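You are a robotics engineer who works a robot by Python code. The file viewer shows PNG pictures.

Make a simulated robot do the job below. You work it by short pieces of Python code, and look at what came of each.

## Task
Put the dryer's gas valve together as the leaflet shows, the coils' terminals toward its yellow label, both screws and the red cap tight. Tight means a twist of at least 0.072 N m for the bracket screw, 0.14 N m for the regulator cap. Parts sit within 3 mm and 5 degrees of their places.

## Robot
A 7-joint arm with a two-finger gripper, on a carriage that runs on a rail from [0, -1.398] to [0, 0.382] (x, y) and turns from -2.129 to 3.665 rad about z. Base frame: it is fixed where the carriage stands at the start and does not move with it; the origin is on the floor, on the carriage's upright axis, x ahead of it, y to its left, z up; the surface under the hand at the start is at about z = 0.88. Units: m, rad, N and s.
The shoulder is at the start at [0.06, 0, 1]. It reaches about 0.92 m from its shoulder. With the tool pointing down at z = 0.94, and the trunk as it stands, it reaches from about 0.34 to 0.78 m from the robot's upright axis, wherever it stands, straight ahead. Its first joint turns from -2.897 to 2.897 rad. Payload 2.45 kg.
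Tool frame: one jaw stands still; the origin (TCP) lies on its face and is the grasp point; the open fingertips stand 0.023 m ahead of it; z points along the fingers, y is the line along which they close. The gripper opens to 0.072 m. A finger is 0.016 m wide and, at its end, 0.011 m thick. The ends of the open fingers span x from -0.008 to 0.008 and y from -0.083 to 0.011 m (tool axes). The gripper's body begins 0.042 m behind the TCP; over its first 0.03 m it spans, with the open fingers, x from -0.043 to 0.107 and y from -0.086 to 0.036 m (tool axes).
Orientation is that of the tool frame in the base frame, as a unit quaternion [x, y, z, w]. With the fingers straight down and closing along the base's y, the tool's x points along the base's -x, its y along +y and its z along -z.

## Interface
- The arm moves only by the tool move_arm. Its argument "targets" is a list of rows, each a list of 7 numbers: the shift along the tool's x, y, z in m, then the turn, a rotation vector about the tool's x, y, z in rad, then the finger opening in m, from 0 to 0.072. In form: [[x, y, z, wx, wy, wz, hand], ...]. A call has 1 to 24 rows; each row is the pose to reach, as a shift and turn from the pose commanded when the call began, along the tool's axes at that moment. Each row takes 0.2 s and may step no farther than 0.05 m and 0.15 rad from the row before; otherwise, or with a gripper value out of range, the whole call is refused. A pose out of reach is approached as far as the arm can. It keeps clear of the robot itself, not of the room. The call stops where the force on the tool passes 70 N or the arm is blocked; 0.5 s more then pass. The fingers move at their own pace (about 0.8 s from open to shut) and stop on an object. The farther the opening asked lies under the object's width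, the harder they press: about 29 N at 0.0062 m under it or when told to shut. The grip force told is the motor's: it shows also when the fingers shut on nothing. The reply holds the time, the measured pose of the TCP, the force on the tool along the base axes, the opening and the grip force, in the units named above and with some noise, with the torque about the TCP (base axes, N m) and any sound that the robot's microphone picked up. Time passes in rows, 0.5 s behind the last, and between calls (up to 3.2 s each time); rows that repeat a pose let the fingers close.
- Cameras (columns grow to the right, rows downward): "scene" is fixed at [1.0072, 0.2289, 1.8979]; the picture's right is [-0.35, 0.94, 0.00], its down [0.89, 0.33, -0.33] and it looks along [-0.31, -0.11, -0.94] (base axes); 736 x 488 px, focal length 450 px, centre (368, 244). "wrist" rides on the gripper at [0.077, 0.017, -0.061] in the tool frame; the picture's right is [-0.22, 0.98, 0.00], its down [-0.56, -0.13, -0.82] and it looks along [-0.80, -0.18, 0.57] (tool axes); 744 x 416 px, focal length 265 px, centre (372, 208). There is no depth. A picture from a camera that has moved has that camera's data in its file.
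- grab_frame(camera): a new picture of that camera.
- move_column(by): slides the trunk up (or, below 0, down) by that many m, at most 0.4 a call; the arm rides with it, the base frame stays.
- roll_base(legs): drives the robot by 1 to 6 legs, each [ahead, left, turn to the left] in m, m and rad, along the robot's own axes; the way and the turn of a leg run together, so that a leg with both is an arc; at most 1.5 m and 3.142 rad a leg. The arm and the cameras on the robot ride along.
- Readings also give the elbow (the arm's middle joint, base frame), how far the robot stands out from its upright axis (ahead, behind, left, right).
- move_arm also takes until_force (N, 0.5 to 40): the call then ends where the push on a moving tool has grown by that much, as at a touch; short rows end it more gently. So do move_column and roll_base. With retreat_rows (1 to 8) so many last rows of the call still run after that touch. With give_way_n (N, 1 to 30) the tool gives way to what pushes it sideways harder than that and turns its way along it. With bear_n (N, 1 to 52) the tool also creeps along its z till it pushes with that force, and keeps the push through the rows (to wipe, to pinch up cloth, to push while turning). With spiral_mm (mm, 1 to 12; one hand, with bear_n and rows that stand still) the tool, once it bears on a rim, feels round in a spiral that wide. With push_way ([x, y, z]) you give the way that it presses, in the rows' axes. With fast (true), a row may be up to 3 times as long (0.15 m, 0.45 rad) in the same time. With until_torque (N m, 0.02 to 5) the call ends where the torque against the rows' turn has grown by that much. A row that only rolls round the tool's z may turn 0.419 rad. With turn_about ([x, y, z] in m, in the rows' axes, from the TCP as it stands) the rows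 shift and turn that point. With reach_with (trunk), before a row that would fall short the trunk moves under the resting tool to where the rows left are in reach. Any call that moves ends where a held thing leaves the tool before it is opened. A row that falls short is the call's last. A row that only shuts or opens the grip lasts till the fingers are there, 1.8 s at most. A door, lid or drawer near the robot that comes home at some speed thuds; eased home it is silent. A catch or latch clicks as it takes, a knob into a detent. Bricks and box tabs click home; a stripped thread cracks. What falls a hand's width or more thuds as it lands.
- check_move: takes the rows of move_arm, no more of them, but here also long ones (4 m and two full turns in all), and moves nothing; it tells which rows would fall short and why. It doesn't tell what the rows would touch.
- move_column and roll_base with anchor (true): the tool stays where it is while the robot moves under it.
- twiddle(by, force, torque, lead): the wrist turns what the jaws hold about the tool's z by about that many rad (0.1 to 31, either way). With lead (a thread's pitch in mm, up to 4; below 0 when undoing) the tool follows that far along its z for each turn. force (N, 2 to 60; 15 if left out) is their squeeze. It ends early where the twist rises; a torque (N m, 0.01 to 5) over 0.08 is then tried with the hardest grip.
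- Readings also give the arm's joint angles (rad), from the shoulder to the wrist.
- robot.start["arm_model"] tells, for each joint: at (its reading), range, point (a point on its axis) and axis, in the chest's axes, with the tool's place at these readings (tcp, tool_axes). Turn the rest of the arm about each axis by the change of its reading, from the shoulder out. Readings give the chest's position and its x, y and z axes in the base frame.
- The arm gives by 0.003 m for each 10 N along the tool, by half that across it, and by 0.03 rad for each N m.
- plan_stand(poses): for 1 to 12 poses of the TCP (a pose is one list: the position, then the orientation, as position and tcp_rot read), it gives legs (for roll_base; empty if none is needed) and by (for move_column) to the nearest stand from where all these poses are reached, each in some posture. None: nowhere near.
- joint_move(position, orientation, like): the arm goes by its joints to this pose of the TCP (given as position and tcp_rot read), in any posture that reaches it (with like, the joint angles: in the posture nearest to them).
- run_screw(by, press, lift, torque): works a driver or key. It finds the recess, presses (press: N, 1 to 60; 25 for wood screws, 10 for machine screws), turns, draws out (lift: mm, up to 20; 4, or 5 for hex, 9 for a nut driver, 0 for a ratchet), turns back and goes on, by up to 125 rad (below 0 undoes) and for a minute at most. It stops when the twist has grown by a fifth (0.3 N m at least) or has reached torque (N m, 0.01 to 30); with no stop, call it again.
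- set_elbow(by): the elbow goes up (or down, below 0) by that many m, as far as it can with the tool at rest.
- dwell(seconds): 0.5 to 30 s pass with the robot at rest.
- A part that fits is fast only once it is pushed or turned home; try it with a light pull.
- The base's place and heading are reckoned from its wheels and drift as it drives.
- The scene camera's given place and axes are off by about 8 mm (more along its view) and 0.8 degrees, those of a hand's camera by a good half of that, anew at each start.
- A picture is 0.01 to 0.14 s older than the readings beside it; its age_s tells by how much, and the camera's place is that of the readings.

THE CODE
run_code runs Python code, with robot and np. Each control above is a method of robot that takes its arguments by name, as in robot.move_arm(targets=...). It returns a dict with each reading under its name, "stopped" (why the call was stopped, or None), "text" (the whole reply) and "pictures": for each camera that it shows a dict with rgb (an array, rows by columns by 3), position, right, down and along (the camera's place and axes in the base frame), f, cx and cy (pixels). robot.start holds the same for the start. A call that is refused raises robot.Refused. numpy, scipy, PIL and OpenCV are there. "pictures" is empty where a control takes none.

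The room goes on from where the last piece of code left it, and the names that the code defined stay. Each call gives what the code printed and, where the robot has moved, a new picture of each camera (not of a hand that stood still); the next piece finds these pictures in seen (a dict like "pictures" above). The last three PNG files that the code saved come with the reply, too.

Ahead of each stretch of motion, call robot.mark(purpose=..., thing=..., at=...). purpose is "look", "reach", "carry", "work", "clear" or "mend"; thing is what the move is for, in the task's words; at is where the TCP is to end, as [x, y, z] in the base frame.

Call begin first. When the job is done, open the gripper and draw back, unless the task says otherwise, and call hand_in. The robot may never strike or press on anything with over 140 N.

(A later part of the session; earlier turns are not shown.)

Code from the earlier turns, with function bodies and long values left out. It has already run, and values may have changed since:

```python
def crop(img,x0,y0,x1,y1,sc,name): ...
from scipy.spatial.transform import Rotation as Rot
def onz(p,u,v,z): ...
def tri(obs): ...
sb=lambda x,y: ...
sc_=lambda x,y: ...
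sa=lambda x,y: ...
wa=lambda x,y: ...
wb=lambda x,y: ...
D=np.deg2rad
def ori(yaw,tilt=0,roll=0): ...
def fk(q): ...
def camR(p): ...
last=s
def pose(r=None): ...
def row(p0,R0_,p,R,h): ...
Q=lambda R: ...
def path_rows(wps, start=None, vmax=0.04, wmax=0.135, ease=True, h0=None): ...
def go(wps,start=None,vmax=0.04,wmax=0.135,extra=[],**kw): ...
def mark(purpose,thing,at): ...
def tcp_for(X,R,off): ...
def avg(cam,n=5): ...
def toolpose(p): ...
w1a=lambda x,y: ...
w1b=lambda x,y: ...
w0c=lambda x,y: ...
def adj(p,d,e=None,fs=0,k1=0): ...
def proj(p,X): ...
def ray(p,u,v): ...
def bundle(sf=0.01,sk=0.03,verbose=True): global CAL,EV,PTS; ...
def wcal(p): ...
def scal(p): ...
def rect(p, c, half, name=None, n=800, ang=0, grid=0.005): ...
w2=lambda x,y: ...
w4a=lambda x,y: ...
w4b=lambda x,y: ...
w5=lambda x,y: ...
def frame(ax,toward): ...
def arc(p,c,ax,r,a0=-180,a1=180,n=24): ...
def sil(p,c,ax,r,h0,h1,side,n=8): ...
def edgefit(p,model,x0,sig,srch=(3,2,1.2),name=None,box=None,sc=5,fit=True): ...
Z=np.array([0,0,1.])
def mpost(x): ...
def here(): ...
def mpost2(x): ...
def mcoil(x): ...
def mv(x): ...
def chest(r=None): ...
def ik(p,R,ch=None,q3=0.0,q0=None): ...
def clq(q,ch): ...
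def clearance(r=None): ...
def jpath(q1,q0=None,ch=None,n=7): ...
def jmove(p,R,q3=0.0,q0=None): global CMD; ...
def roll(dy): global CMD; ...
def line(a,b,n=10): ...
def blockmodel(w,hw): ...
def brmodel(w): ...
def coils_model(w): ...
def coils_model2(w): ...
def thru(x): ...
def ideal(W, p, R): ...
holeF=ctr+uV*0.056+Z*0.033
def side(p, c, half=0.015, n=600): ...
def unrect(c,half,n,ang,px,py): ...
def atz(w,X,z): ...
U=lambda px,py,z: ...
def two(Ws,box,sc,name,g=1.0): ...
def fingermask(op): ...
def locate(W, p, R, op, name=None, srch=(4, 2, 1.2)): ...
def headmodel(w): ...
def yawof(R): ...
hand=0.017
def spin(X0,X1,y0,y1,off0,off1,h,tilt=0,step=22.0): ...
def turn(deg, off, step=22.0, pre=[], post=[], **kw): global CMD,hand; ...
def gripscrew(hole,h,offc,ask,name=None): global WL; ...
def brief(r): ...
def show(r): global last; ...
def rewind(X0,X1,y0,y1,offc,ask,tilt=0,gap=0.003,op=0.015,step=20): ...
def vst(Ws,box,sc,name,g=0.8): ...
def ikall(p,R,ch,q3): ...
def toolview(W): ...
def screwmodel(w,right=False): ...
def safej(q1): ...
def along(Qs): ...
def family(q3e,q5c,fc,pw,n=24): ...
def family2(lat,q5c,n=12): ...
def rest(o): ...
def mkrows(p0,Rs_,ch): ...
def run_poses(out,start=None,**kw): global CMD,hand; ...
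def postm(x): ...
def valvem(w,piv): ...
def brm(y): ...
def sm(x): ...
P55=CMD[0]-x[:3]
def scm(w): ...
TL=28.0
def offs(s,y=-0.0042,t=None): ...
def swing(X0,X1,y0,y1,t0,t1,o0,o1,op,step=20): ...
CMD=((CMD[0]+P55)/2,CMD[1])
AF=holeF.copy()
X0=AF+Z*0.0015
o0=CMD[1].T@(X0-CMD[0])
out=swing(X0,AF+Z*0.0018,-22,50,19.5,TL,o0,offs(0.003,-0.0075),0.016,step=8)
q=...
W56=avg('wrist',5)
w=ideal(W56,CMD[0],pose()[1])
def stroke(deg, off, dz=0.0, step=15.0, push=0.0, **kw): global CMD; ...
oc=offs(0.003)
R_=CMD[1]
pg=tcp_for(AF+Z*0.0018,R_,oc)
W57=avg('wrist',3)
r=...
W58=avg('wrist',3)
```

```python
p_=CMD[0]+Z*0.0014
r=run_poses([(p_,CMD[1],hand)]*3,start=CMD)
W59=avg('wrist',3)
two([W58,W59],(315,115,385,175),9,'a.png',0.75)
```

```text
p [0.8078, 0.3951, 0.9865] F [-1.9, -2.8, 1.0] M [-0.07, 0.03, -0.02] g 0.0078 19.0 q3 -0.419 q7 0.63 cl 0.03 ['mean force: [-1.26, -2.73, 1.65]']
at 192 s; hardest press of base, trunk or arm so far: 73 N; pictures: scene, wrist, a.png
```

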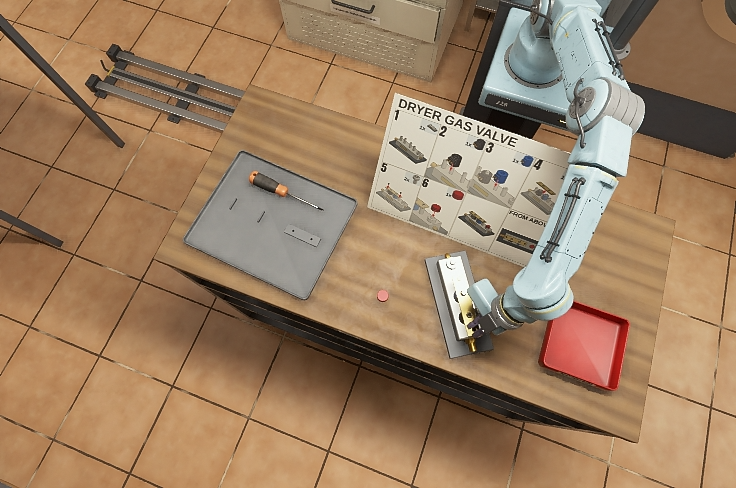

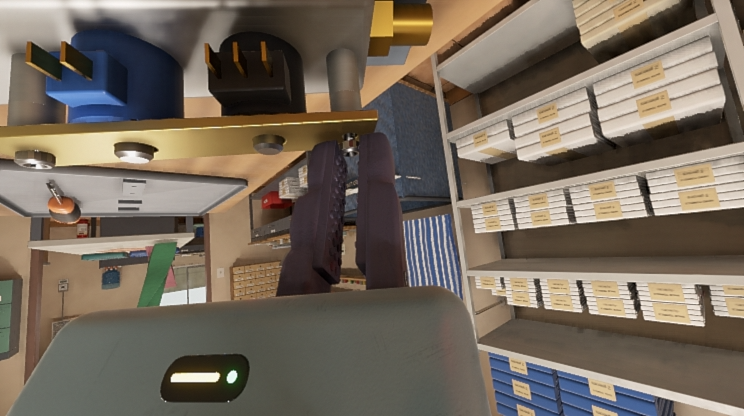

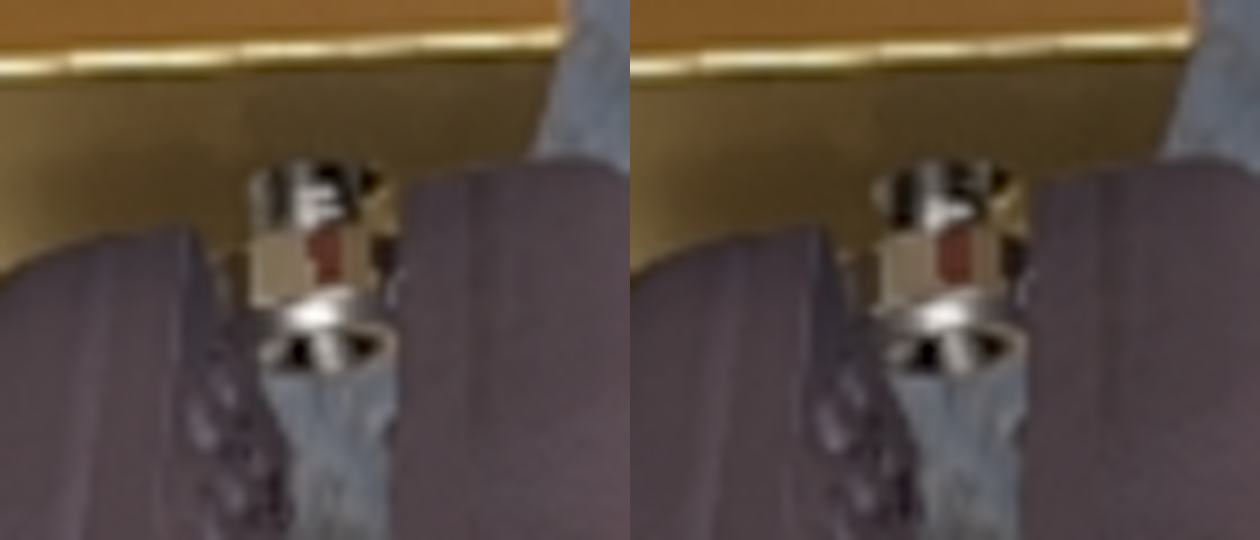

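```python
def back(h,s,y1,ask,op=0.015,step=13.0):
    y0=yawof(CMD[1]);X=AF+Z*h;oc=offs(s);oo=offs(s,-0.0072);Ra=ori(y0,TL);Rb_=ori(y1,TL)
    out=[(CMD[0],CMD[1],op),(tcp_for(X,Ra,oo),Ra,op)]+swing(X,X,y0,y1,TL,TL,oo,oo,op,step)+[(tcp_for(X,Rb_,oc),Rb_,op),(tcp_for(X,Rb_,oc),Rb_,ask)]
    return run_poses(out,start=CMD,fast=True)
FW=[]
def cyc(h,s,y1=50,deg=-90,ask=0.0055,push=0.0003,tq=0.09):
    r=back(h,s,y1,ask)
    Wa=avg('wrist',2)
    if r['stopped'] or not 0.007<r['grip_width']<0.009 or clearance()<0.015 or np.linalg.norm(r['force'])>12: print('CHECK');FW.append((Wa,Wa));return False
    r=stroke(deg,offs(s),dz=0.0002,push=push,step=8.5,until_torque=tq)
    FW.append((Wa,avg('wrist',2)))
    return not r['stopped'] and 0.007<r['grip_width']<0.009 and clearance()>=0.015
mark('work','far bracket screw',CMD[0])
for i in range(3):
    if not cyc(0.0015,0.003): break
two([W57]+[f[0] for f in FW],(325,120,375,170),7,'a.png',0.75)
two([W58]+[f[1] for f in FW],(325,120,375,170),7,'b.png',0.75)
```

```text
p [0.8044, 0.3847, 0.9854] F [-0.7, -0.2, 1.1] M [0.03, 0.01, 0.02] g 0.0078 19.7 q3 0.538 q7 -1.136 cl 0.027 []
  p [0.8077, 0.3944, 0.9855] F [0.7, 0.1, 2.1] M [-0.03, -0.04, 0.0] g 0.0078 19.8 q3 -0.433 q7 0.628 cl 0.03 []
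  p [0.8026, 0.3845, 0.9863] F [0.3, -0.2, 1.8] M [-0.01, -0.05, -0.02] g 0.0078 19.9 q3 0.531 q7 -1.145 cl 0.028 []
  p [0.807, 0.3963, 0.9859] F [0.9, 1.3, 2.1] M [0.01, -0.03, 0.01] g 0.0078 20.4 q3 -0.408 q7 0.644 cl 0.029 []
  p [0.8032, 0.3851, 0.9846] F [1.4, -0.1, 2.6] M [-0.05, -0.05, -0.01] g 0.0078 20.2 q3 0.55 q7 -1.131 cl 0.027 []
  p [0.8082, 0.3945, 0.9857] F [1.8, -0.6, 2.1] M [-0.02, 0.01, 0.0] g 0.0078 19.9 q3 -0.419 q7 0.635 cl 0.03 []
at 208 s; hardest press of base, trunk or arm so far: 73 N; pictures: scene, wrist, a.png, b.png
```

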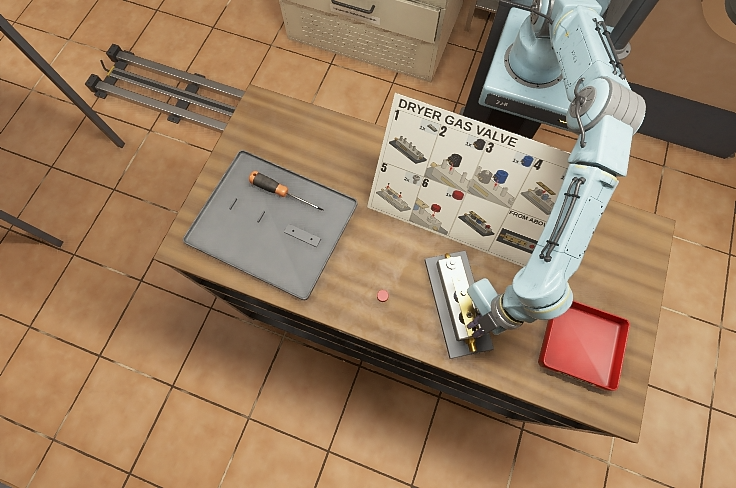

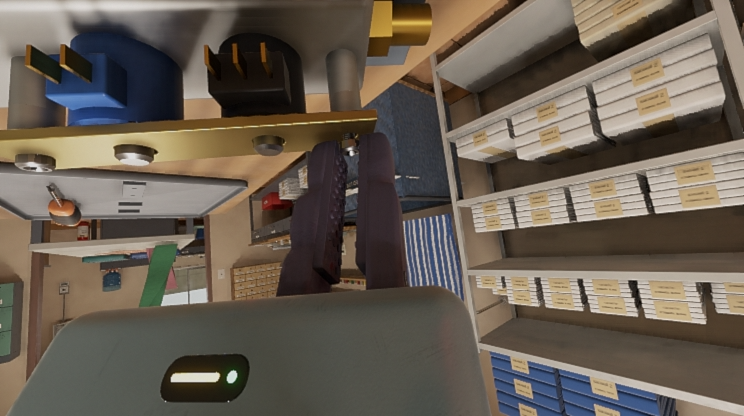

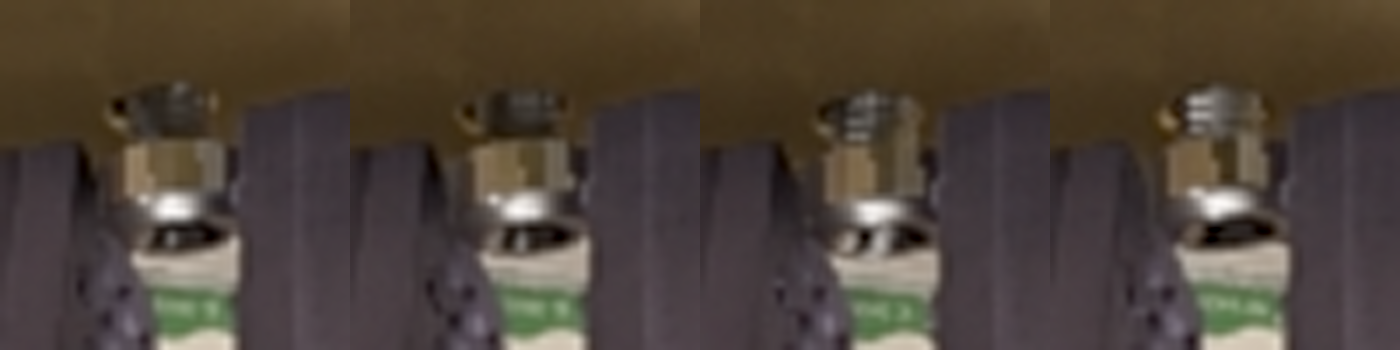

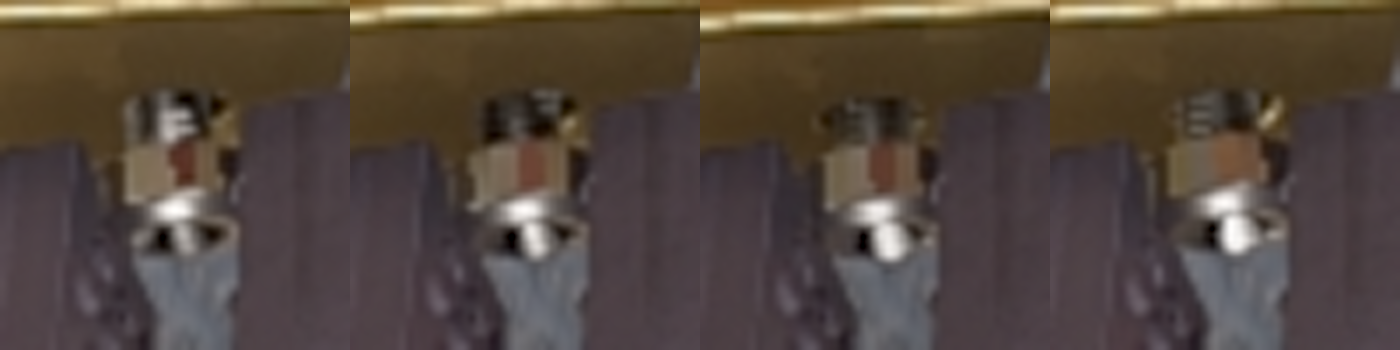

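```python
W60=avg('wrist',8)
def scm2(w):
    return lambda x:[arc(w,x[:3],Z,0.00445,-45,45,10),arc(w,x[:3]+Z*0.0032,Z,0.00445,-40,40,8),arc(w,x[:3]+Z*0.0044,Z,0.0035,130,230,8)]
def farh(W,name=None):
    R_=toolpose(W)[1];p_=tcp_for(AF+Z*0.001,ori(-40,TL),offs(0.003))
    w=ideal(W,p_,R_);piv=p_+R_@[0,0,0.023]
    x=edgefit(w,valvem(w,piv),[0,0,0,0,0,0,0.0065],[.001,.001,.001,.002,.002,.003,.0001],name=name and 'c.png')
    w=ideal(W,p_-x[:3],R_)
    y=edgefit(w,scm2(w),holeF+Z*0.0033,[.0002,.0002,.002],srch=(2,1.2),name=name,box=(325,120,375,170),sc=18)
    return np.round((y-holeF)*1000,2),np.round(-x[:3]*1000,2)
print(farh(W58,'a.png'));
for f in FW: print(farh(f[1]))
print(farh(W60,'b.png'))
```

```text
fit [-0.0001  0.0002 -0.0011 -0.0004  0.0025 -0.001   0.0064] rms px 0.43 used 0.85
fit [0.8106 0.3881 0.9626] rms px 0.47 used 0.65
(array([0.88, 0.18, 3.63]), array([ 0.06, -0.2 ,  1.15]))
fit [-0.0003  0.0006 -0.0008 -0.0003  0.0028  0.0026  0.0064] rms px 0.41 used 0.8
fit [0.8103 0.3881 0.9626] rms px 0.52 used 0.88
(array([0.6 , 0.17, 3.58]), array([ 0.28, -0.59,  0.81]))
fit [ 0.0001  0.0001 -0.0007  0.0031  0.004   0.001   0.0064] rms px 0.46 used 0.85
fit [0.8097 0.3878 0.9626] rms px 0.52 used 0.88
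(array([ 0.03, -0.13,  3.59]), array([-0.11, -0.13,  0.72]))
fit [-0.0001  0.0005 -0.0009 -0.0002  0.003   0.0008  0.0064] rms px 0.44 used 0.82
fit [0.8099 0.3879 0.9622] rms px 0.49 used 0.92
(array([ 0.26, -0.01,  3.24]), array([ 0.07, -0.47,  0.92]))
fit [-0.0001  0.0005 -0.0009  0.0004  0.0037  0.0003  0.0064] rms px 0.46 used 0.81
fit [0.8099 0.3879 0.9622] rms px 0.48 used 0.92
(array([ 0.25, -0.01,  3.23]), array([ 0.07, -0.47,  0.92]))
at 208 s; hardest press of base, trunk or arm so far: 73 N; pictures: a.png, c.png, b.png
```

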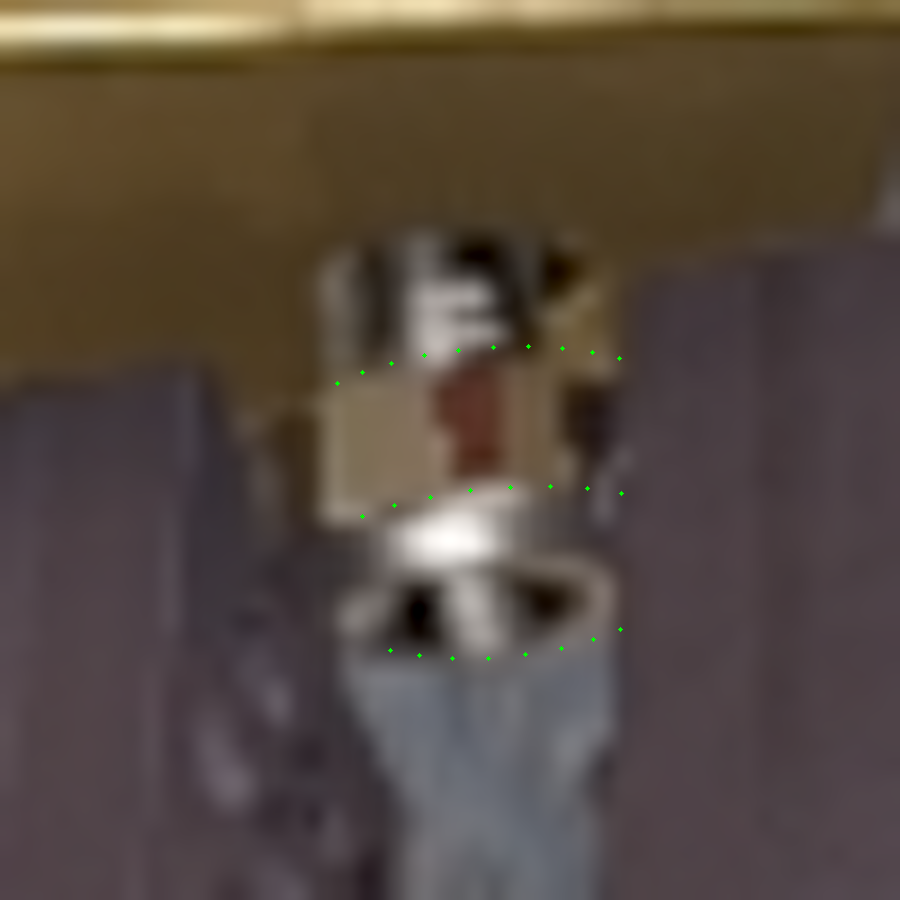

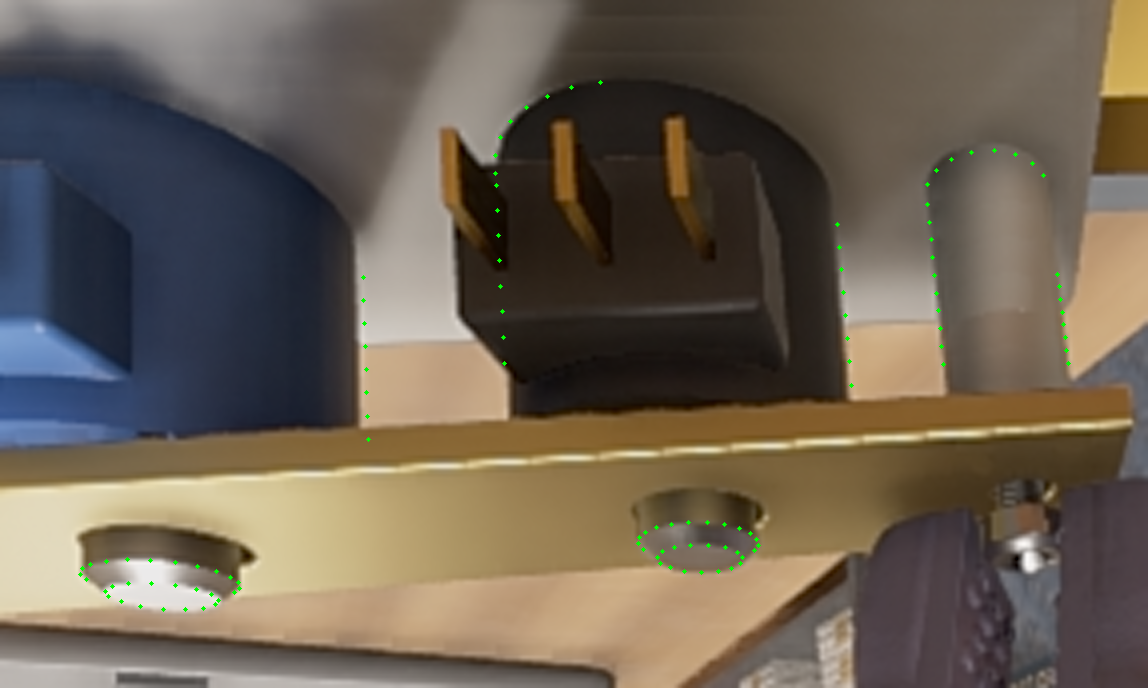

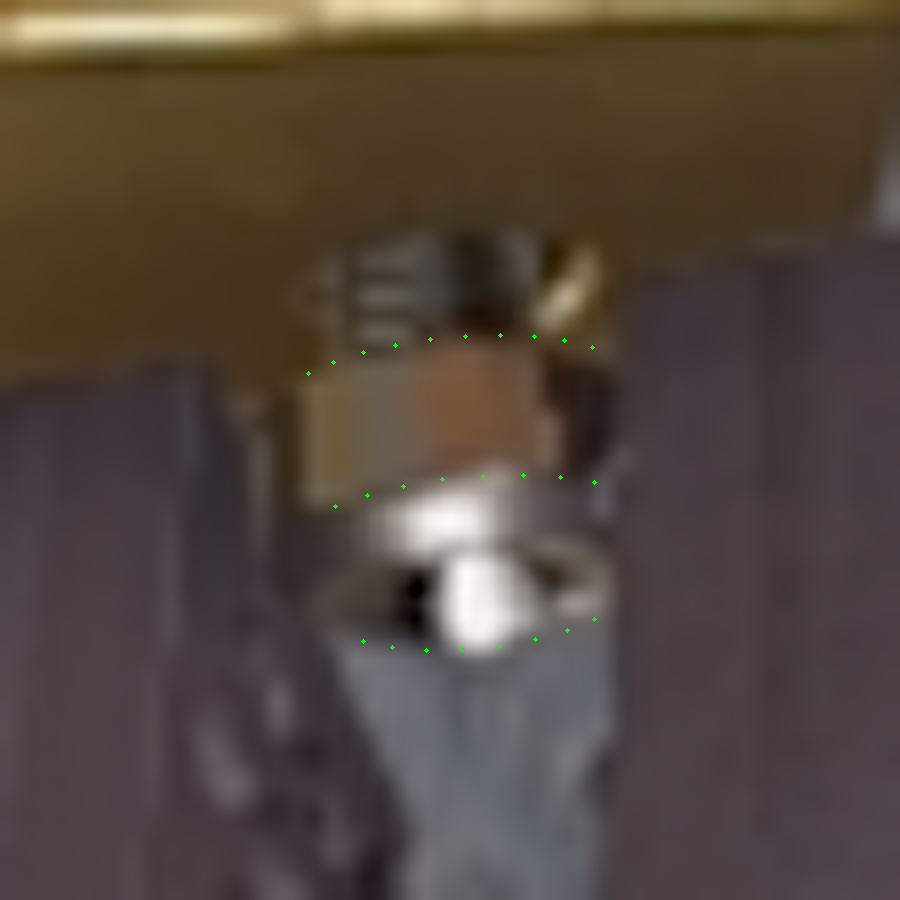

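```python
import io,contextlib
def fh(W):
    with contextlib.redirect_stdout(io.StringIO()): return farh(W)
for i in range(3):
    ok=cyc(0.0012,0.003,y1=52,deg=-93)
    print(fh(FW[-1][1]))
    if not ok: break
two([f[0] for f in FW[-4:]],(325,120,375,170),7,'a.png',0.75)
two([f[1] for f in FW[-4:]],(325,120,375,170),7,'b.png',0.75)
```

```text
p [0.8032, 0.3844, 0.9856] F [-2.1, -1.5, -0.4] M [0.02, 0.01, 0.03] g 0.0078 19.7 q3 0.55 q7 -1.189 cl 0.023 []
  p [0.8081, 0.3943, 0.9849] F [1.5, -1.8, -0.7] M [-0.04, 0.0, 0.0] g 0.0078 19.6 q3 -0.41 q7 0.656 cl 0.028 []
(array([0.34, 0.01, 3.06]), array([-0.05, -0.05,  0.04]))
  p [0.8034, 0.3854, 0.9858] F [1.1, 1.0, 2.0] M [0.04, -0.03, -0.02] g 0.0078 20.0 q3 0.564 q7 -1.176 cl 0.024 []
  p [0.808, 0.3947, 0.985] F [1.3, 0.9, 0.5] M [0.01, -0.01, 0.04] g 0.0078 19.3 q3 -0.424 q7 0.646 cl 0.028 []
(array([ 0.25, -0.01,  2.82]), array([ 0.23, -0.24,  0.73]))
  p [0.8024, 0.3842, 0.9854] F [-0.3, -0.4, -0.2] M [-0.03, 0.0, 0.02] g 0.0078 19.8 q3 0.55 q7 -1.182 cl 0.023 []
  p [0.8072, 0.3945, 0.9857] F [1.7, -1.1, 2.0] M [-0.02, -0.03, 0.04] g 0.0078 19.9 q3 -0.41 q7 0.656 cl 0.027 []
(array([ 0.07, -0.13,  2.63]), array([ 0.21, -0.2 ,  0.56]))
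at 225 s; hardest press of base, trunk or arm so far: 73 N; pictures: scene, wrist, a.png, b.png
```

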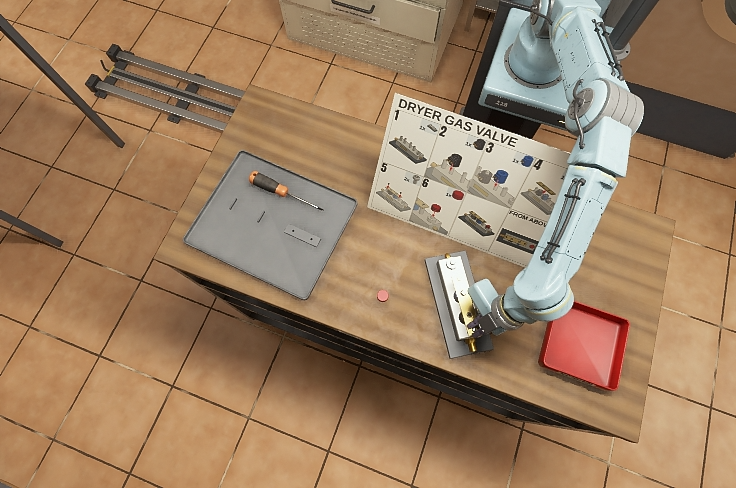

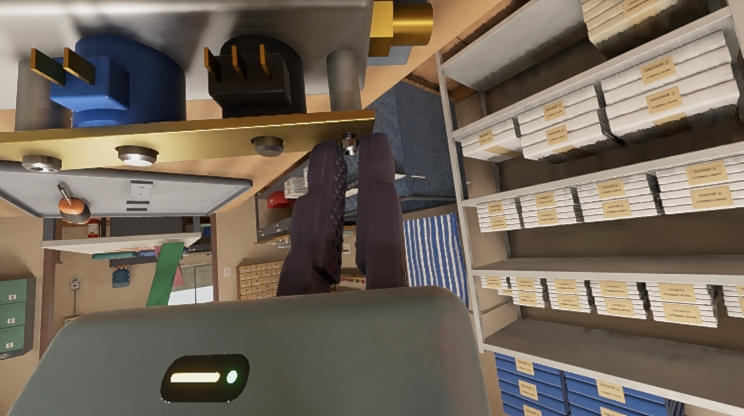

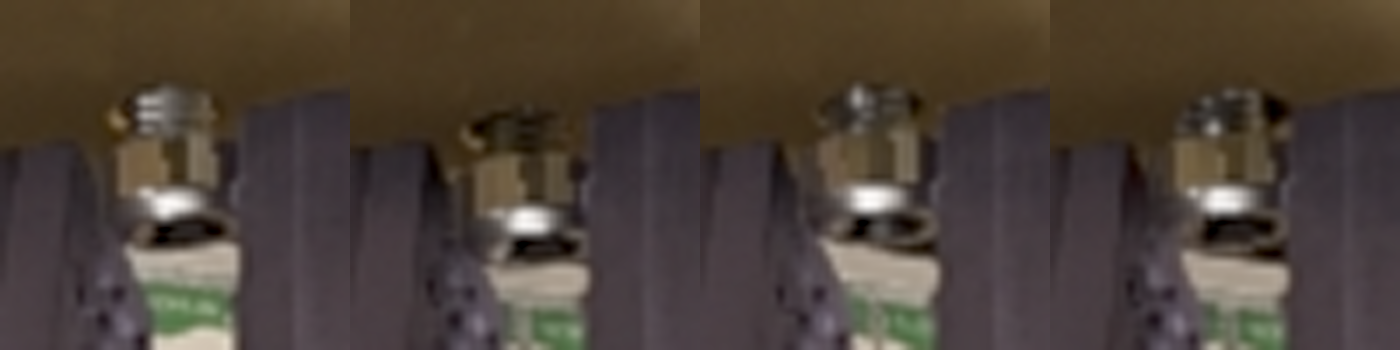

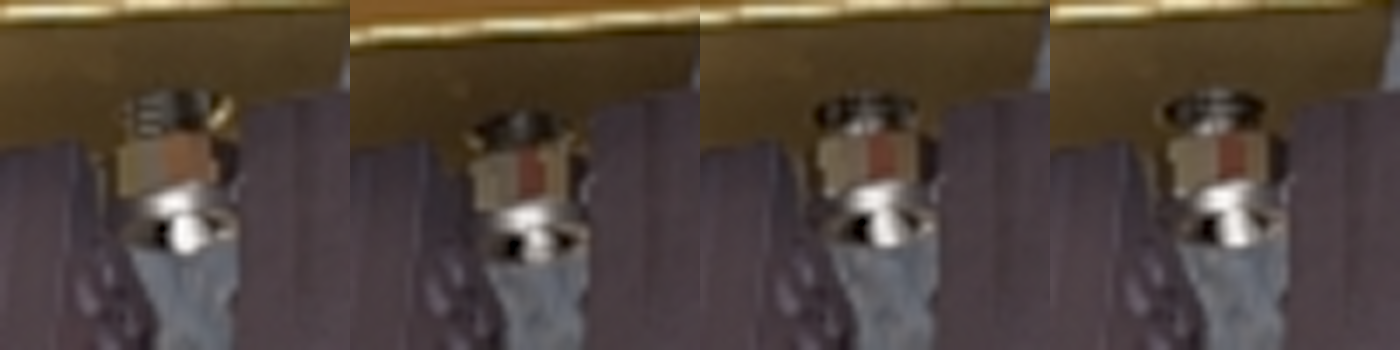

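```python
for i in range(7):
    ok=cyc(0.0009-0.00005*i,0.0029-0.00013*i,y1=52,deg=-93.5,push=0.0)
    g_=fh(FW[-1][1]);print(g_)
    if not ok: break
two([f[0] for f in FW[-4:]],(325,120,375,170),7,'a.png',0.75)
two([f[1] for f in FW[-4:]],(325,120,375,170),7,'b.png',0.75)
```

```text
p [0.8018, 0.385, 0.9856] F [0.7, -1.2, -0.3] M [-0.03, 0.0, 0.01] g 0.0078 19.8 q3 0.56 q7 -1.176 cl 0.023 []
  p [0.8074, 0.3943, 0.9852] F [-0.9, -2.3, 1.7] M [-0.06, 0.0, 0.01] g 0.0078 19.5 q3 -0.428 q7 0.651 cl 0.026 []
(array([ 0.03, -0.01,  2.65]), array([ 0.16, -0.19,  0.6 ]))
  p [0.8023, 0.3846, 0.9838] F [-0.2, -0.1, -0.2] M [0.05, 0.01, 0.0] g 0.0078 17.9 q3 0.55 q7 -1.182 cl 0.022 []
  p [0.8087, 0.3954, 0.9849] F [0.4, -1.0, 0.2] M [-0.02, 0.01, -0.03] g 0.0078 20.1 q3 -0.387 q7 0.681 cl 0.026 []
(array([-0.04, -0.02,  2.72]), array([ 0.5 , -0.33,  0.02]))
  p [0.8027, 0.385, 0.9842] F [1.1, 0.1, 0.4] M [0.01, -0.03, -0.02] g 0.0078 19.9 q3 0.581 q7 -1.164 cl 0.02 []
  p [0.8085, 0.3949, 0.985] F [-0.1, -0.6, 0.3] M [-0.03, 0.03, 0.02] g 0.0078 19.6 q3 -0.407 q7 0.67 cl 0.025 []
(array([-0.01, -0.01,  3.59]), array([ 0.45, -0.38,  0.12]))
  p [0.8031, 0.3843, 0.9847] F [1.7, 0.3, 0.1] M [0.04, -0.03, 0.01] g 0.0078 20.4 q3 0.572 q7 -1.178 cl 0.02 []
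  p [0.808, 0.3933, 0.9853] F [0.8, -0.5, 0.1] M [-0.03, 0.03, 0.03] g 0.0078 20.1 q3 -0.417 q7 0.661 cl 0.026 []
(array([0.12, 0.07, 3.55]), array([ 0.41, -0.64,  0.08]))
  p [0.8037, 0.3843, 0.9843] F [0.3, -0.5, 1.7] M [-0.02, -0.01, 0.01] g 0.0078 20.3 q3 0.557 q7 -1.173 cl 0.022 []
  p [0.8081, 0.3949, 0.985] F [-0.1, -1.0, -0.3] M [-0.04, 0.03, 0.01] g 0.0078 19.9 q3 -0.396 q7 0.672 cl 0.027 []
(array([0.07, 0.05, 3.33]), array([ 0.49, -0.49,  0.11]))
  p [0.803, 0.385, 0.9843] F [0.8, -0.4, -0.3] M [-0.05, -0.04, -0.03] g 0.0078 19.6 q3 0.574 q7 -1.169 cl 0.02 []
  p [0.8083, 0.3949, 0.985] F [-3.9, -0.9, 0.6] M [0.01, 0.06, -0.02] g 0.0078 19.7 q3 -0.415 q7 0.663 cl 0.024 []
(array([0.13, 0.09, 3.22]), array([ 0.4 , -0.16,  0.09]))
  p [0.8031, 0.3845, 0.9848] F [1.5, 1.0, -0.3] M [-0.01, 0.02, -0.02] g 0.0078 19.8 q3 0.559 q7 -1.185 cl 0.02 []
  p [0.8087, 0.3942, 0.9844] F [-0.3, -1.4, -0.3] M [0.01, 0.04, 0.02] g 0.0078 19.3 q3 -0.431 q7 0.648 cl 0.024 []
(array([-0.05, -0.03,  3.27]), array([ 1.14, -0.86,  0.1 ]))
at 266 s; hardest press of base, trunk or arm so far: 73 N; pictures: scene, wrist, a.png, b.png
```

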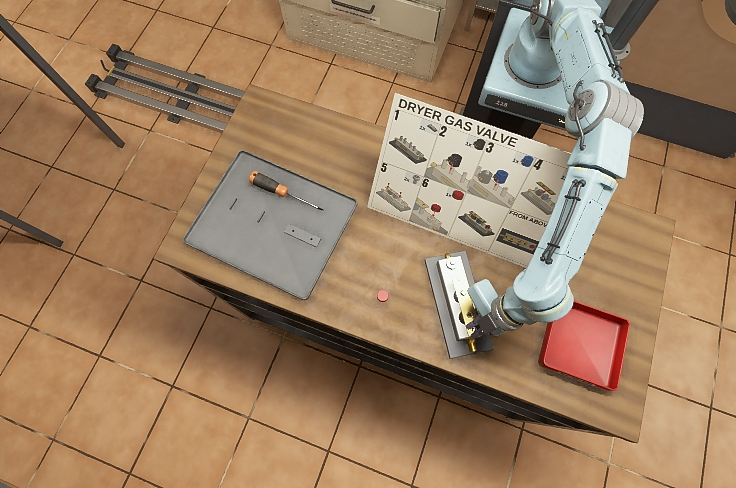

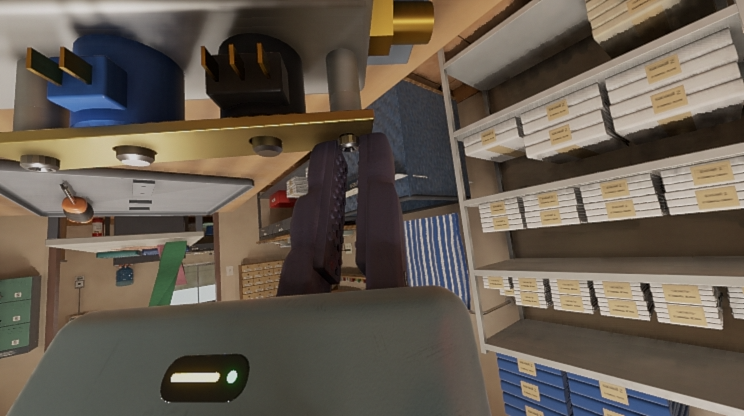

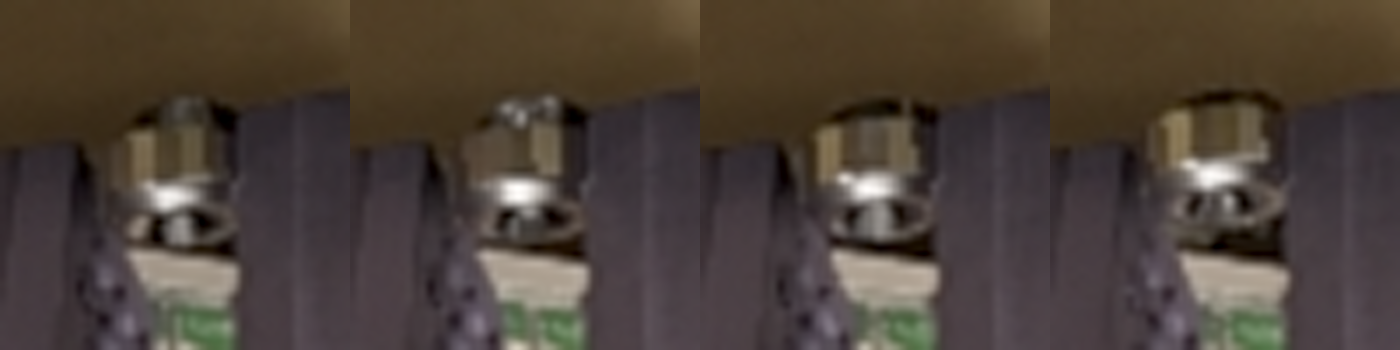

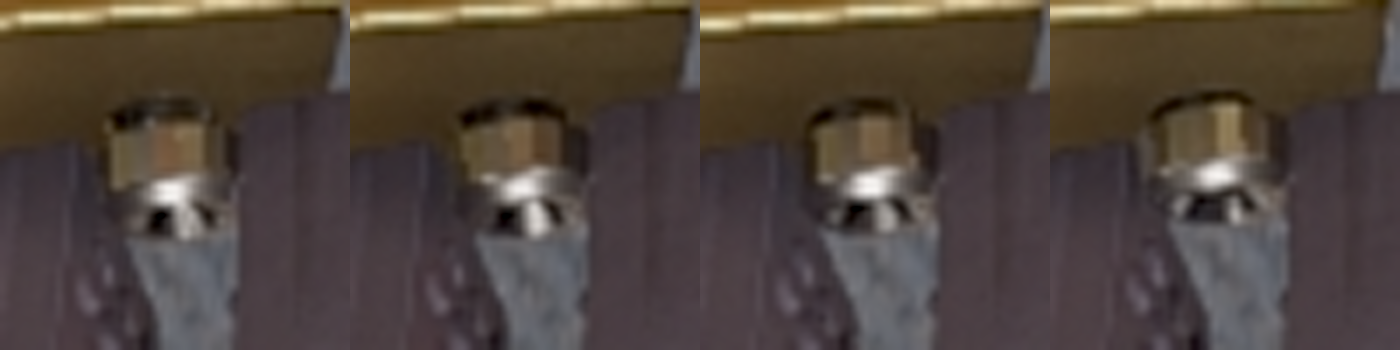

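```python
def farh(W,name=None,g0=0.0012):
    R_=toolpose(W)[1];p_=tcp_for(AF+Z*0.001,ori(-40,TL),offs(0.002))
    w=ideal(W,p_,R_);piv=p_+R_@[0,0,0.023]
    x=edgefit(w,valvem(w,piv),[0,0,0,0,0,0,0.0065],[.001,.001,.001,.002,.002,.003,.0001],name=name and 'c.png')
    w=ideal(W,p_-x[:3],R_)
    y=edgefit(w,scm2(w),holeF+Z*g0,[.0002,.0002,.002],srch=(2,1.2),name=name,box=(325,120,375,170),sc=18)
    return np.round((y-holeF)*1000,2),np.round(-x[:3]*1000,2)
def fh(W,g0):
    with contextlib.redirect_stdout(io.StringIO()): return farh(W,None,g0)
for k,f in enumerate(FW[-7:]): print(fh(f[1],0.00242-0.000208*k))
gap=0.0012
for i in range(4):
    ok=cyc(0.0005,0.0019-0.00015*i,y1=51,deg=-92.5,push=0.0,tq=0.08)
    gap-=0.0002
    if not ok: break
    print(fh(FW[-1][1],gap))
two([f[0] for f in FW[-4:]],(325,120,375,170),7,'a.png',0.75)
two([f[1] for f in FW[-4:]],(325,120,375,170),7,'b.png',0.75)
```

```text
(array([0.19, 0.01, 2.52]), array([-0.59,  0.42,  0.6 ]))
(array([ 0.03, -0.08,  2.29]), array([-0.28,  0.37,  0.04]))
(array([-0.04, -0.12,  2.01]), array([-0.26,  0.2 ,  0.09]))
(array([-0.01, -0.09,  1.92]), array([-0.35, -0.01,  0.1 ]))
(array([ 0.14, -0.01,  1.61]), array([-0.22,  0.1 ,  0.14]))
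(array([-0.01, -0.13,  1.49]), array([-0.38,  0.51,  0.13]))
(array([ 0.02, -0.05,  1.19]), array([ 0.46, -0.42,  0.12]))
  p [0.8037, 0.3863, 0.985] F [0.1, -0.1, 0.2] M [0.01, -0.02, 0.01] g 0.0078 19.6 q3 0.552 q7 -1.166 cl 0.023 []
  p [0.8098, 0.3944, 0.9854] F [0.9, -1.2, -0.2] M [-0.06, 0.03, 0.01] g 0.0078 18.7 q3 -0.442 q7 0.648 cl 0.023 []
(array([ 0.05, -0.23,  0.8 ]), array([ 0.44, -0.43, -0.01]))
  p [0.8036, 0.3869, 0.9859] F [0.3, 0.1, 0.0] M [0.0, 0.01, 0.01] g 0.0078 19.9 q3 0.534 q7 -1.171 cl 0.023 []
  p [0.8097, 0.3933, 0.9852] F [0.0, -2.6, 1.7] M [-0.11, -0.02, 0.01] g 0.0078 20.1 q3 -0.419 q7 0.667 cl 0.024 []
(array([-0.04, -0.7 ,  0.51]), array([ 0.71, -0.69,  0.02]))
  p [0.8018, 0.3859, 0.9853] F [0.8, 0.8, 1.4] M [-0.05, -0.03, -0.02] g 0.0078 19.2 q3 0.553 q7 -1.152 cl 0.022 []
  p [0.8094, 0.394, 0.9845] F [-3.3, -1.5, 0.8] M [-0.04, 0.15, -0.01] g 0.0078 19.8 q3 -0.429 q7 0.658 cl 0.024 []
(array([ 0.07, -0.04,  0.57]), array([ 0.29, -0.31, -0.03]))
  p [0.8035, 0.3855, 0.9856] F [-1.9, -1.4, 0.3] M [0.01, 0.02, 0.0] g 0.0078 19.1 q3 0.541 q7 -1.162 cl 0.022 []
  p [0.8086, 0.3949, 0.9845] F [-0.3, -1.1, -0.7] M [0.0, 0.07, 0.04] g 0.0078 19.8 q3 -0.403 q7 0.672 cl 0.026 []
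(array([ 0.12, -0.05,  0.56]), array([ 0.26, -0.37,  0.03]))
at 290 s; hardest press of base, trunk or arm so far: 73 N; pictures: scene, wrist, a.png, b.png
```

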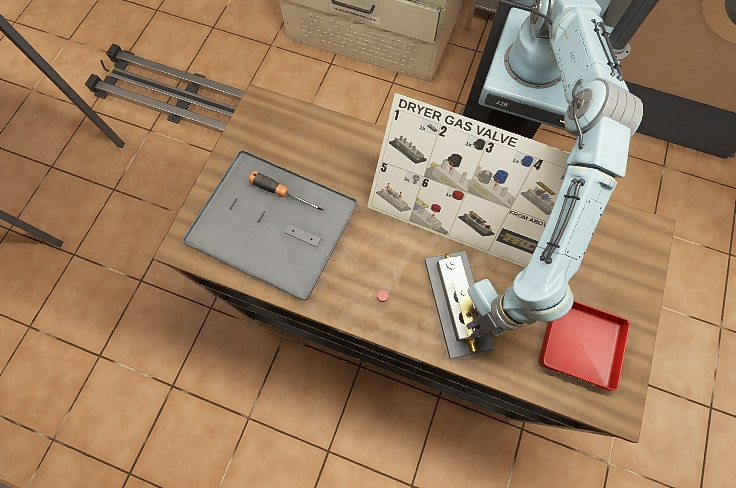

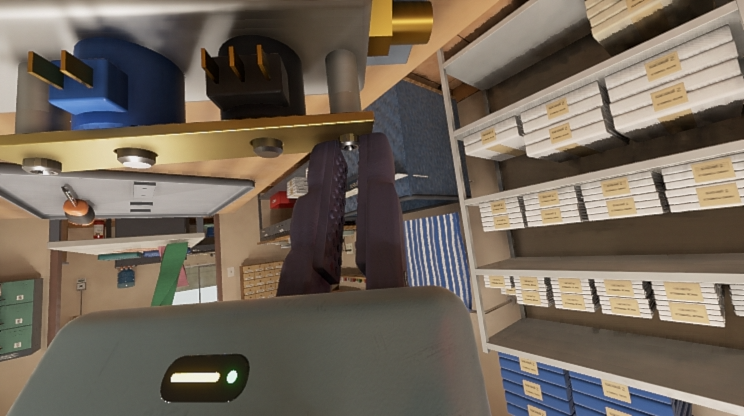

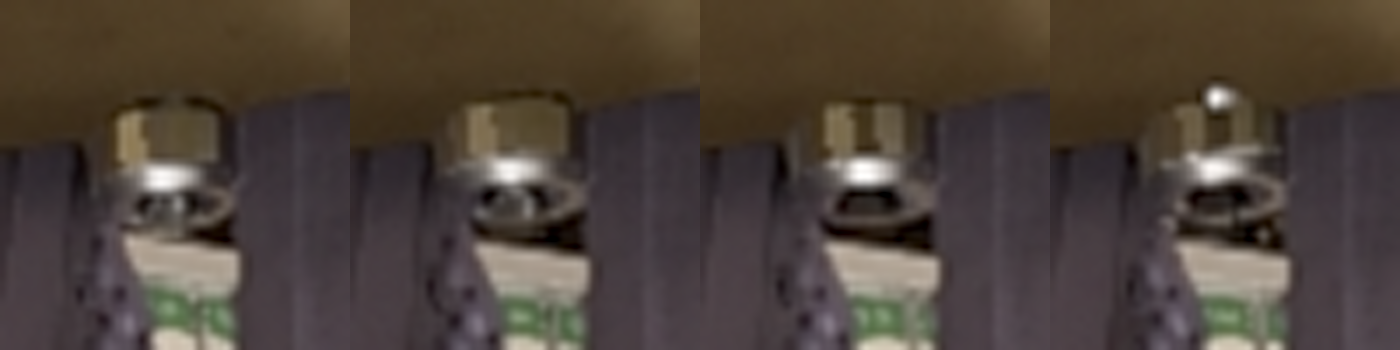

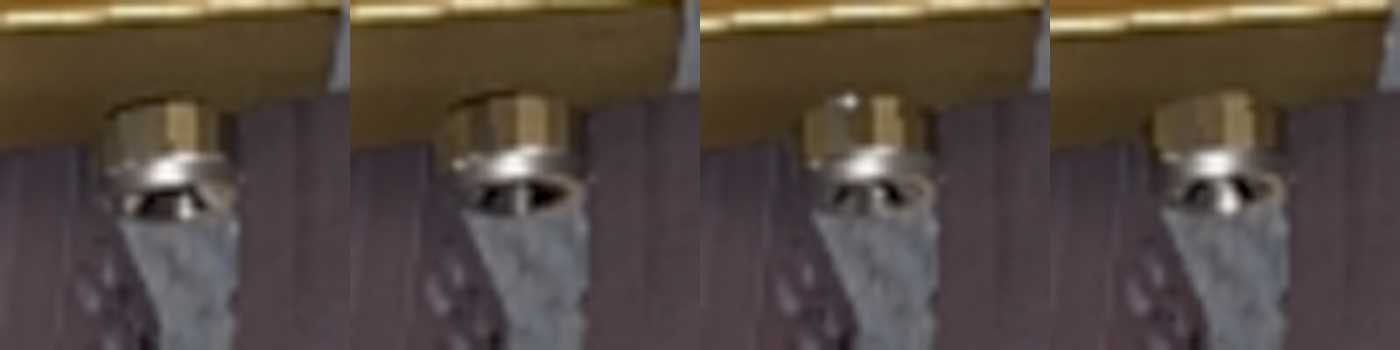

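```python
def ft(X,n=10):
    L=[robot.grab_frame(camera='wrist') for i in range(n)]
    if 'moment' not in L[0]: print(L[0].keys());return
    F=np.mean([l['force'] for l in L],0);M=np.mean([l['moment'] for l in L],0);p_=np.mean([l['position'] for l in L],0)
    Ma=M-np.cross(X-p_,F);print('F',F.round(2),'M about axis',Ma.round(3),'sd',np.std([l['moment'] for l in L],0).round(3));return Ma[2]
ft(AF)
for i in range(3):
    ok=cyc(0.0004,0.0014,y1=51,deg=-92.5,push=0.0,ask=0.0035,tq=0.11)
    print(last['stopped']);m=ft(AF)
    if not ok or (m or 0)>0.05 or last['moment'][2]>0.07: break
two([f[0] for f in FW[-4:]],(325,120,375,170),7,'a.png',0.75)
two([f[1] for f in FW[-4:]],(325,120,375,170),7,'b.png',0.75)
print(last['text'])
```

```text
dict_keys(['stopped', 'text', 'taken', 'pictures'])
  p [0.804, 0.3856, 0.9839] F [1.3, 1.0, 2.7] M [-0.01, -0.03, 0.03] g 0.0078 20.0 q3 0.56 q7 -1.147 cl 0.022 []
  p [0.8084, 0.3939, 0.9852] F [-2.7, -1.3, 1.6] M [-0.1, 0.08, -0.03] g 0.0078 19.8 q3 -0.421 q7 0.656 cl 0.023 []
None
dict_keys(['stopped', 'text', 'taken', 'pictures'])
  p [0.8046, 0.3855, 0.9845] F [0.8, 0.1, 2.6] M [-0.03, 0.01, -0.02] g 0.0078 21.4 q3 0.546 q7 -1.159 cl 0.022 []
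  p [0.8085, 0.3922, 0.9844] F [-0.9, -0.3, 2.8] M [-0.01, 0.03, -0.06] g 0.0078 21.6 q3 -0.436 q7 0.649 cl 0.023 []
None
dict_keys(['stopped', 'text', 'taken', 'pictures'])
  p [0.8037, 0.3856, 0.9841] F [-1.8, -0.8, 1.0] M [-0.04, 0.01, 0.0] g 0.0078 19.7 q3 0.564 q7 -1.15 cl 0.022 []
  p [0.8082, 0.3947, 0.9851] F [-2.8, -0.9, 1.8] M [-0.05, 0.07, -0.01] g 0.0078 19.5 q3 -0.421 q7 0.663 cl 0.024 []
None
dict_keys(['stopped', 'text', 'taken', 'pictures'])
t: 307.2
position: [0.8082, 0.3947, 0.9851]
tcp_rot: [0.348, 0.905, -0.087, 0.227]
force: [-2.8, -0.9, 1.8]
moment: [-0.05, 0.07, -0.01]
grip_width: 0.0078
grip_force: 19.5
joint angles: [-0.3, 1.145, -0.421, 0.88, -0.265, 0.979, 0.663]
elbow: [0.431, 0.4481, 1.2353]
joints allow a turn about the tool's z of: [2.967, -4.014]
trunk travel left (down, up): [-0.581, 0.009]
robot x, y, heading: [-0.001, 0.3497, 0.013]
stands out: [0.83, 0.228, 0.245, 1.957]
chest position: [0.001, 0.347, 1.0977]
chest axes: [[1.0, 0.006, 0.0003], [-0.006, 1.0, 0.0001], [-0.0003, -0.0001, 1.0]]
hardest press of base, trunk or arm so far: 73 N
stops so far: 1
at 307 s; hardest press of base, trunk or arm so far: 73 N; pictures: scene, wrist, a.png, b.png
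```

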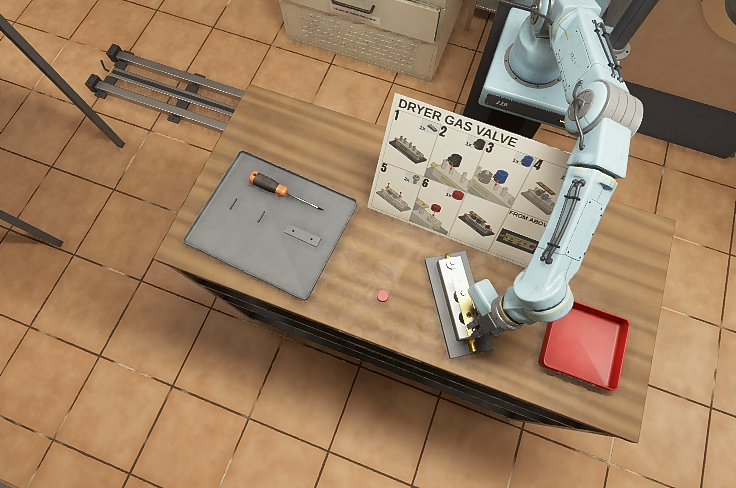

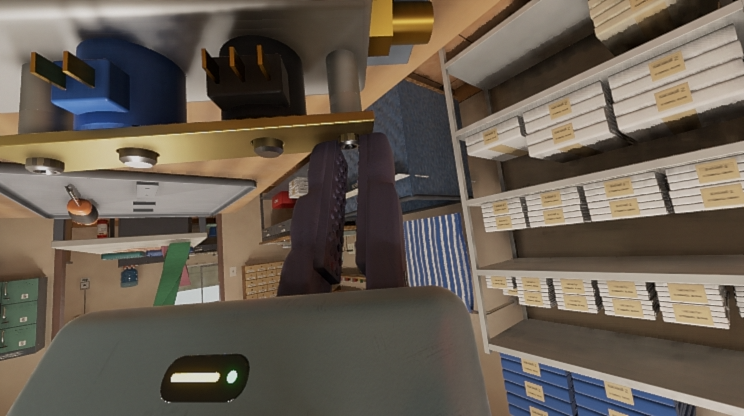

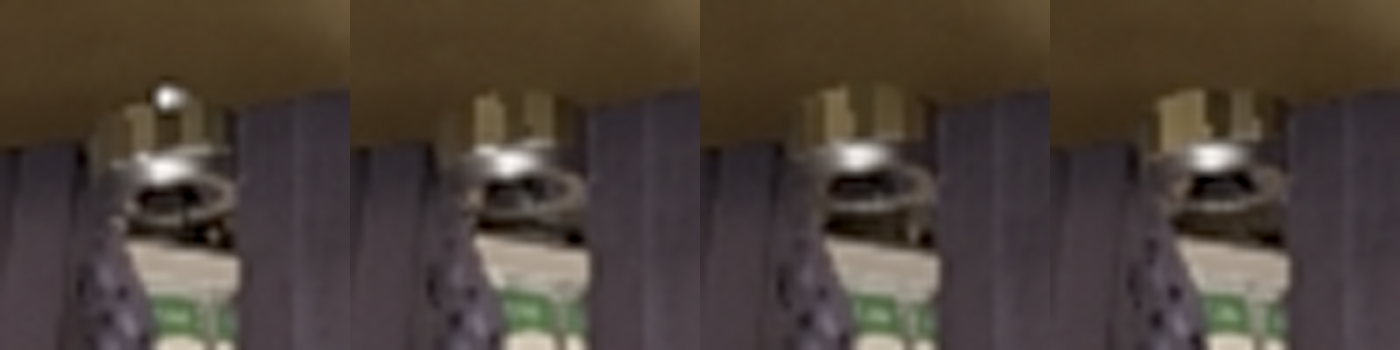

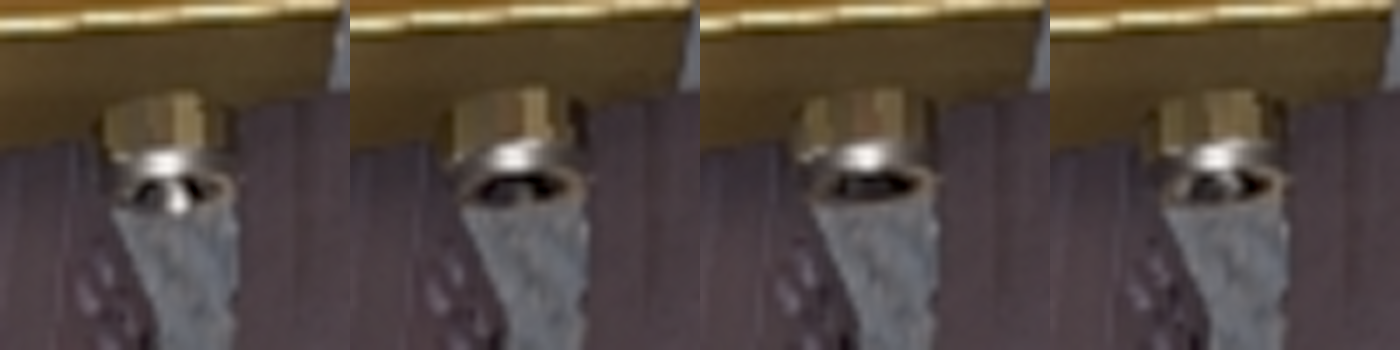

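```python
W61=avg('wrist',8)
def scm2(w):
    return lambda x:[arc(w,x[:3]+Z*0.0032,Z,0.00445,-30,20,6),arc(w,x[:3]+Z*0.0044,Z,0.0035,130,230,12)]
for k,f in enumerate(FW[-9:]): print(fh(f[1],max(0,0.0014-0.000206*k)))
print(farh(W61,'a.png',0.0))
```

```text
(array([-0.42, -0.33,  1.24]), array([-0.38,  0.51,  0.13]))
(array([-0.11, -0.11,  1.09]), array([ 0.46, -0.42,  0.12]))
(array([-0.3 , -0.21,  0.73]), array([ 0.44, -0.43, -0.01]))
(array([-0.28, -0.26,  0.53]), array([ 0.71, -0.69,  0.02]))
(array([-0.27, -0.11,  0.4 ]), array([ 0.29, -0.31, -0.03]))
(array([-0.17, -0.19,  0.19]), array([ 0.26, -0.37,  0.03]))
(array([-0.57, -0.24, -0.13]), array([ 0.65, -0.63, -0.01]))
(array([-0.49, -0.19, -0.35]), array([ 0.46, -0.53, -0.02]))
(array([-0.81, -0.4 , -0.18]), array([ 0.28, -0.35,  0.02]))
fit [-0.0003  0.0003 -0.     -0.0001  0.0031  0.0029  0.0064] rms px 0.37 used 0.83
fit [0.8088 0.3876 0.9588] rms px 0.39 used 0.89
(array([-0.85, -0.39, -0.16]), array([ 0.26, -0.34,  0.05]))
at 307 s; hardest press of base, trunk or arm so far: 73 N; pictures: c.png, a.png
```

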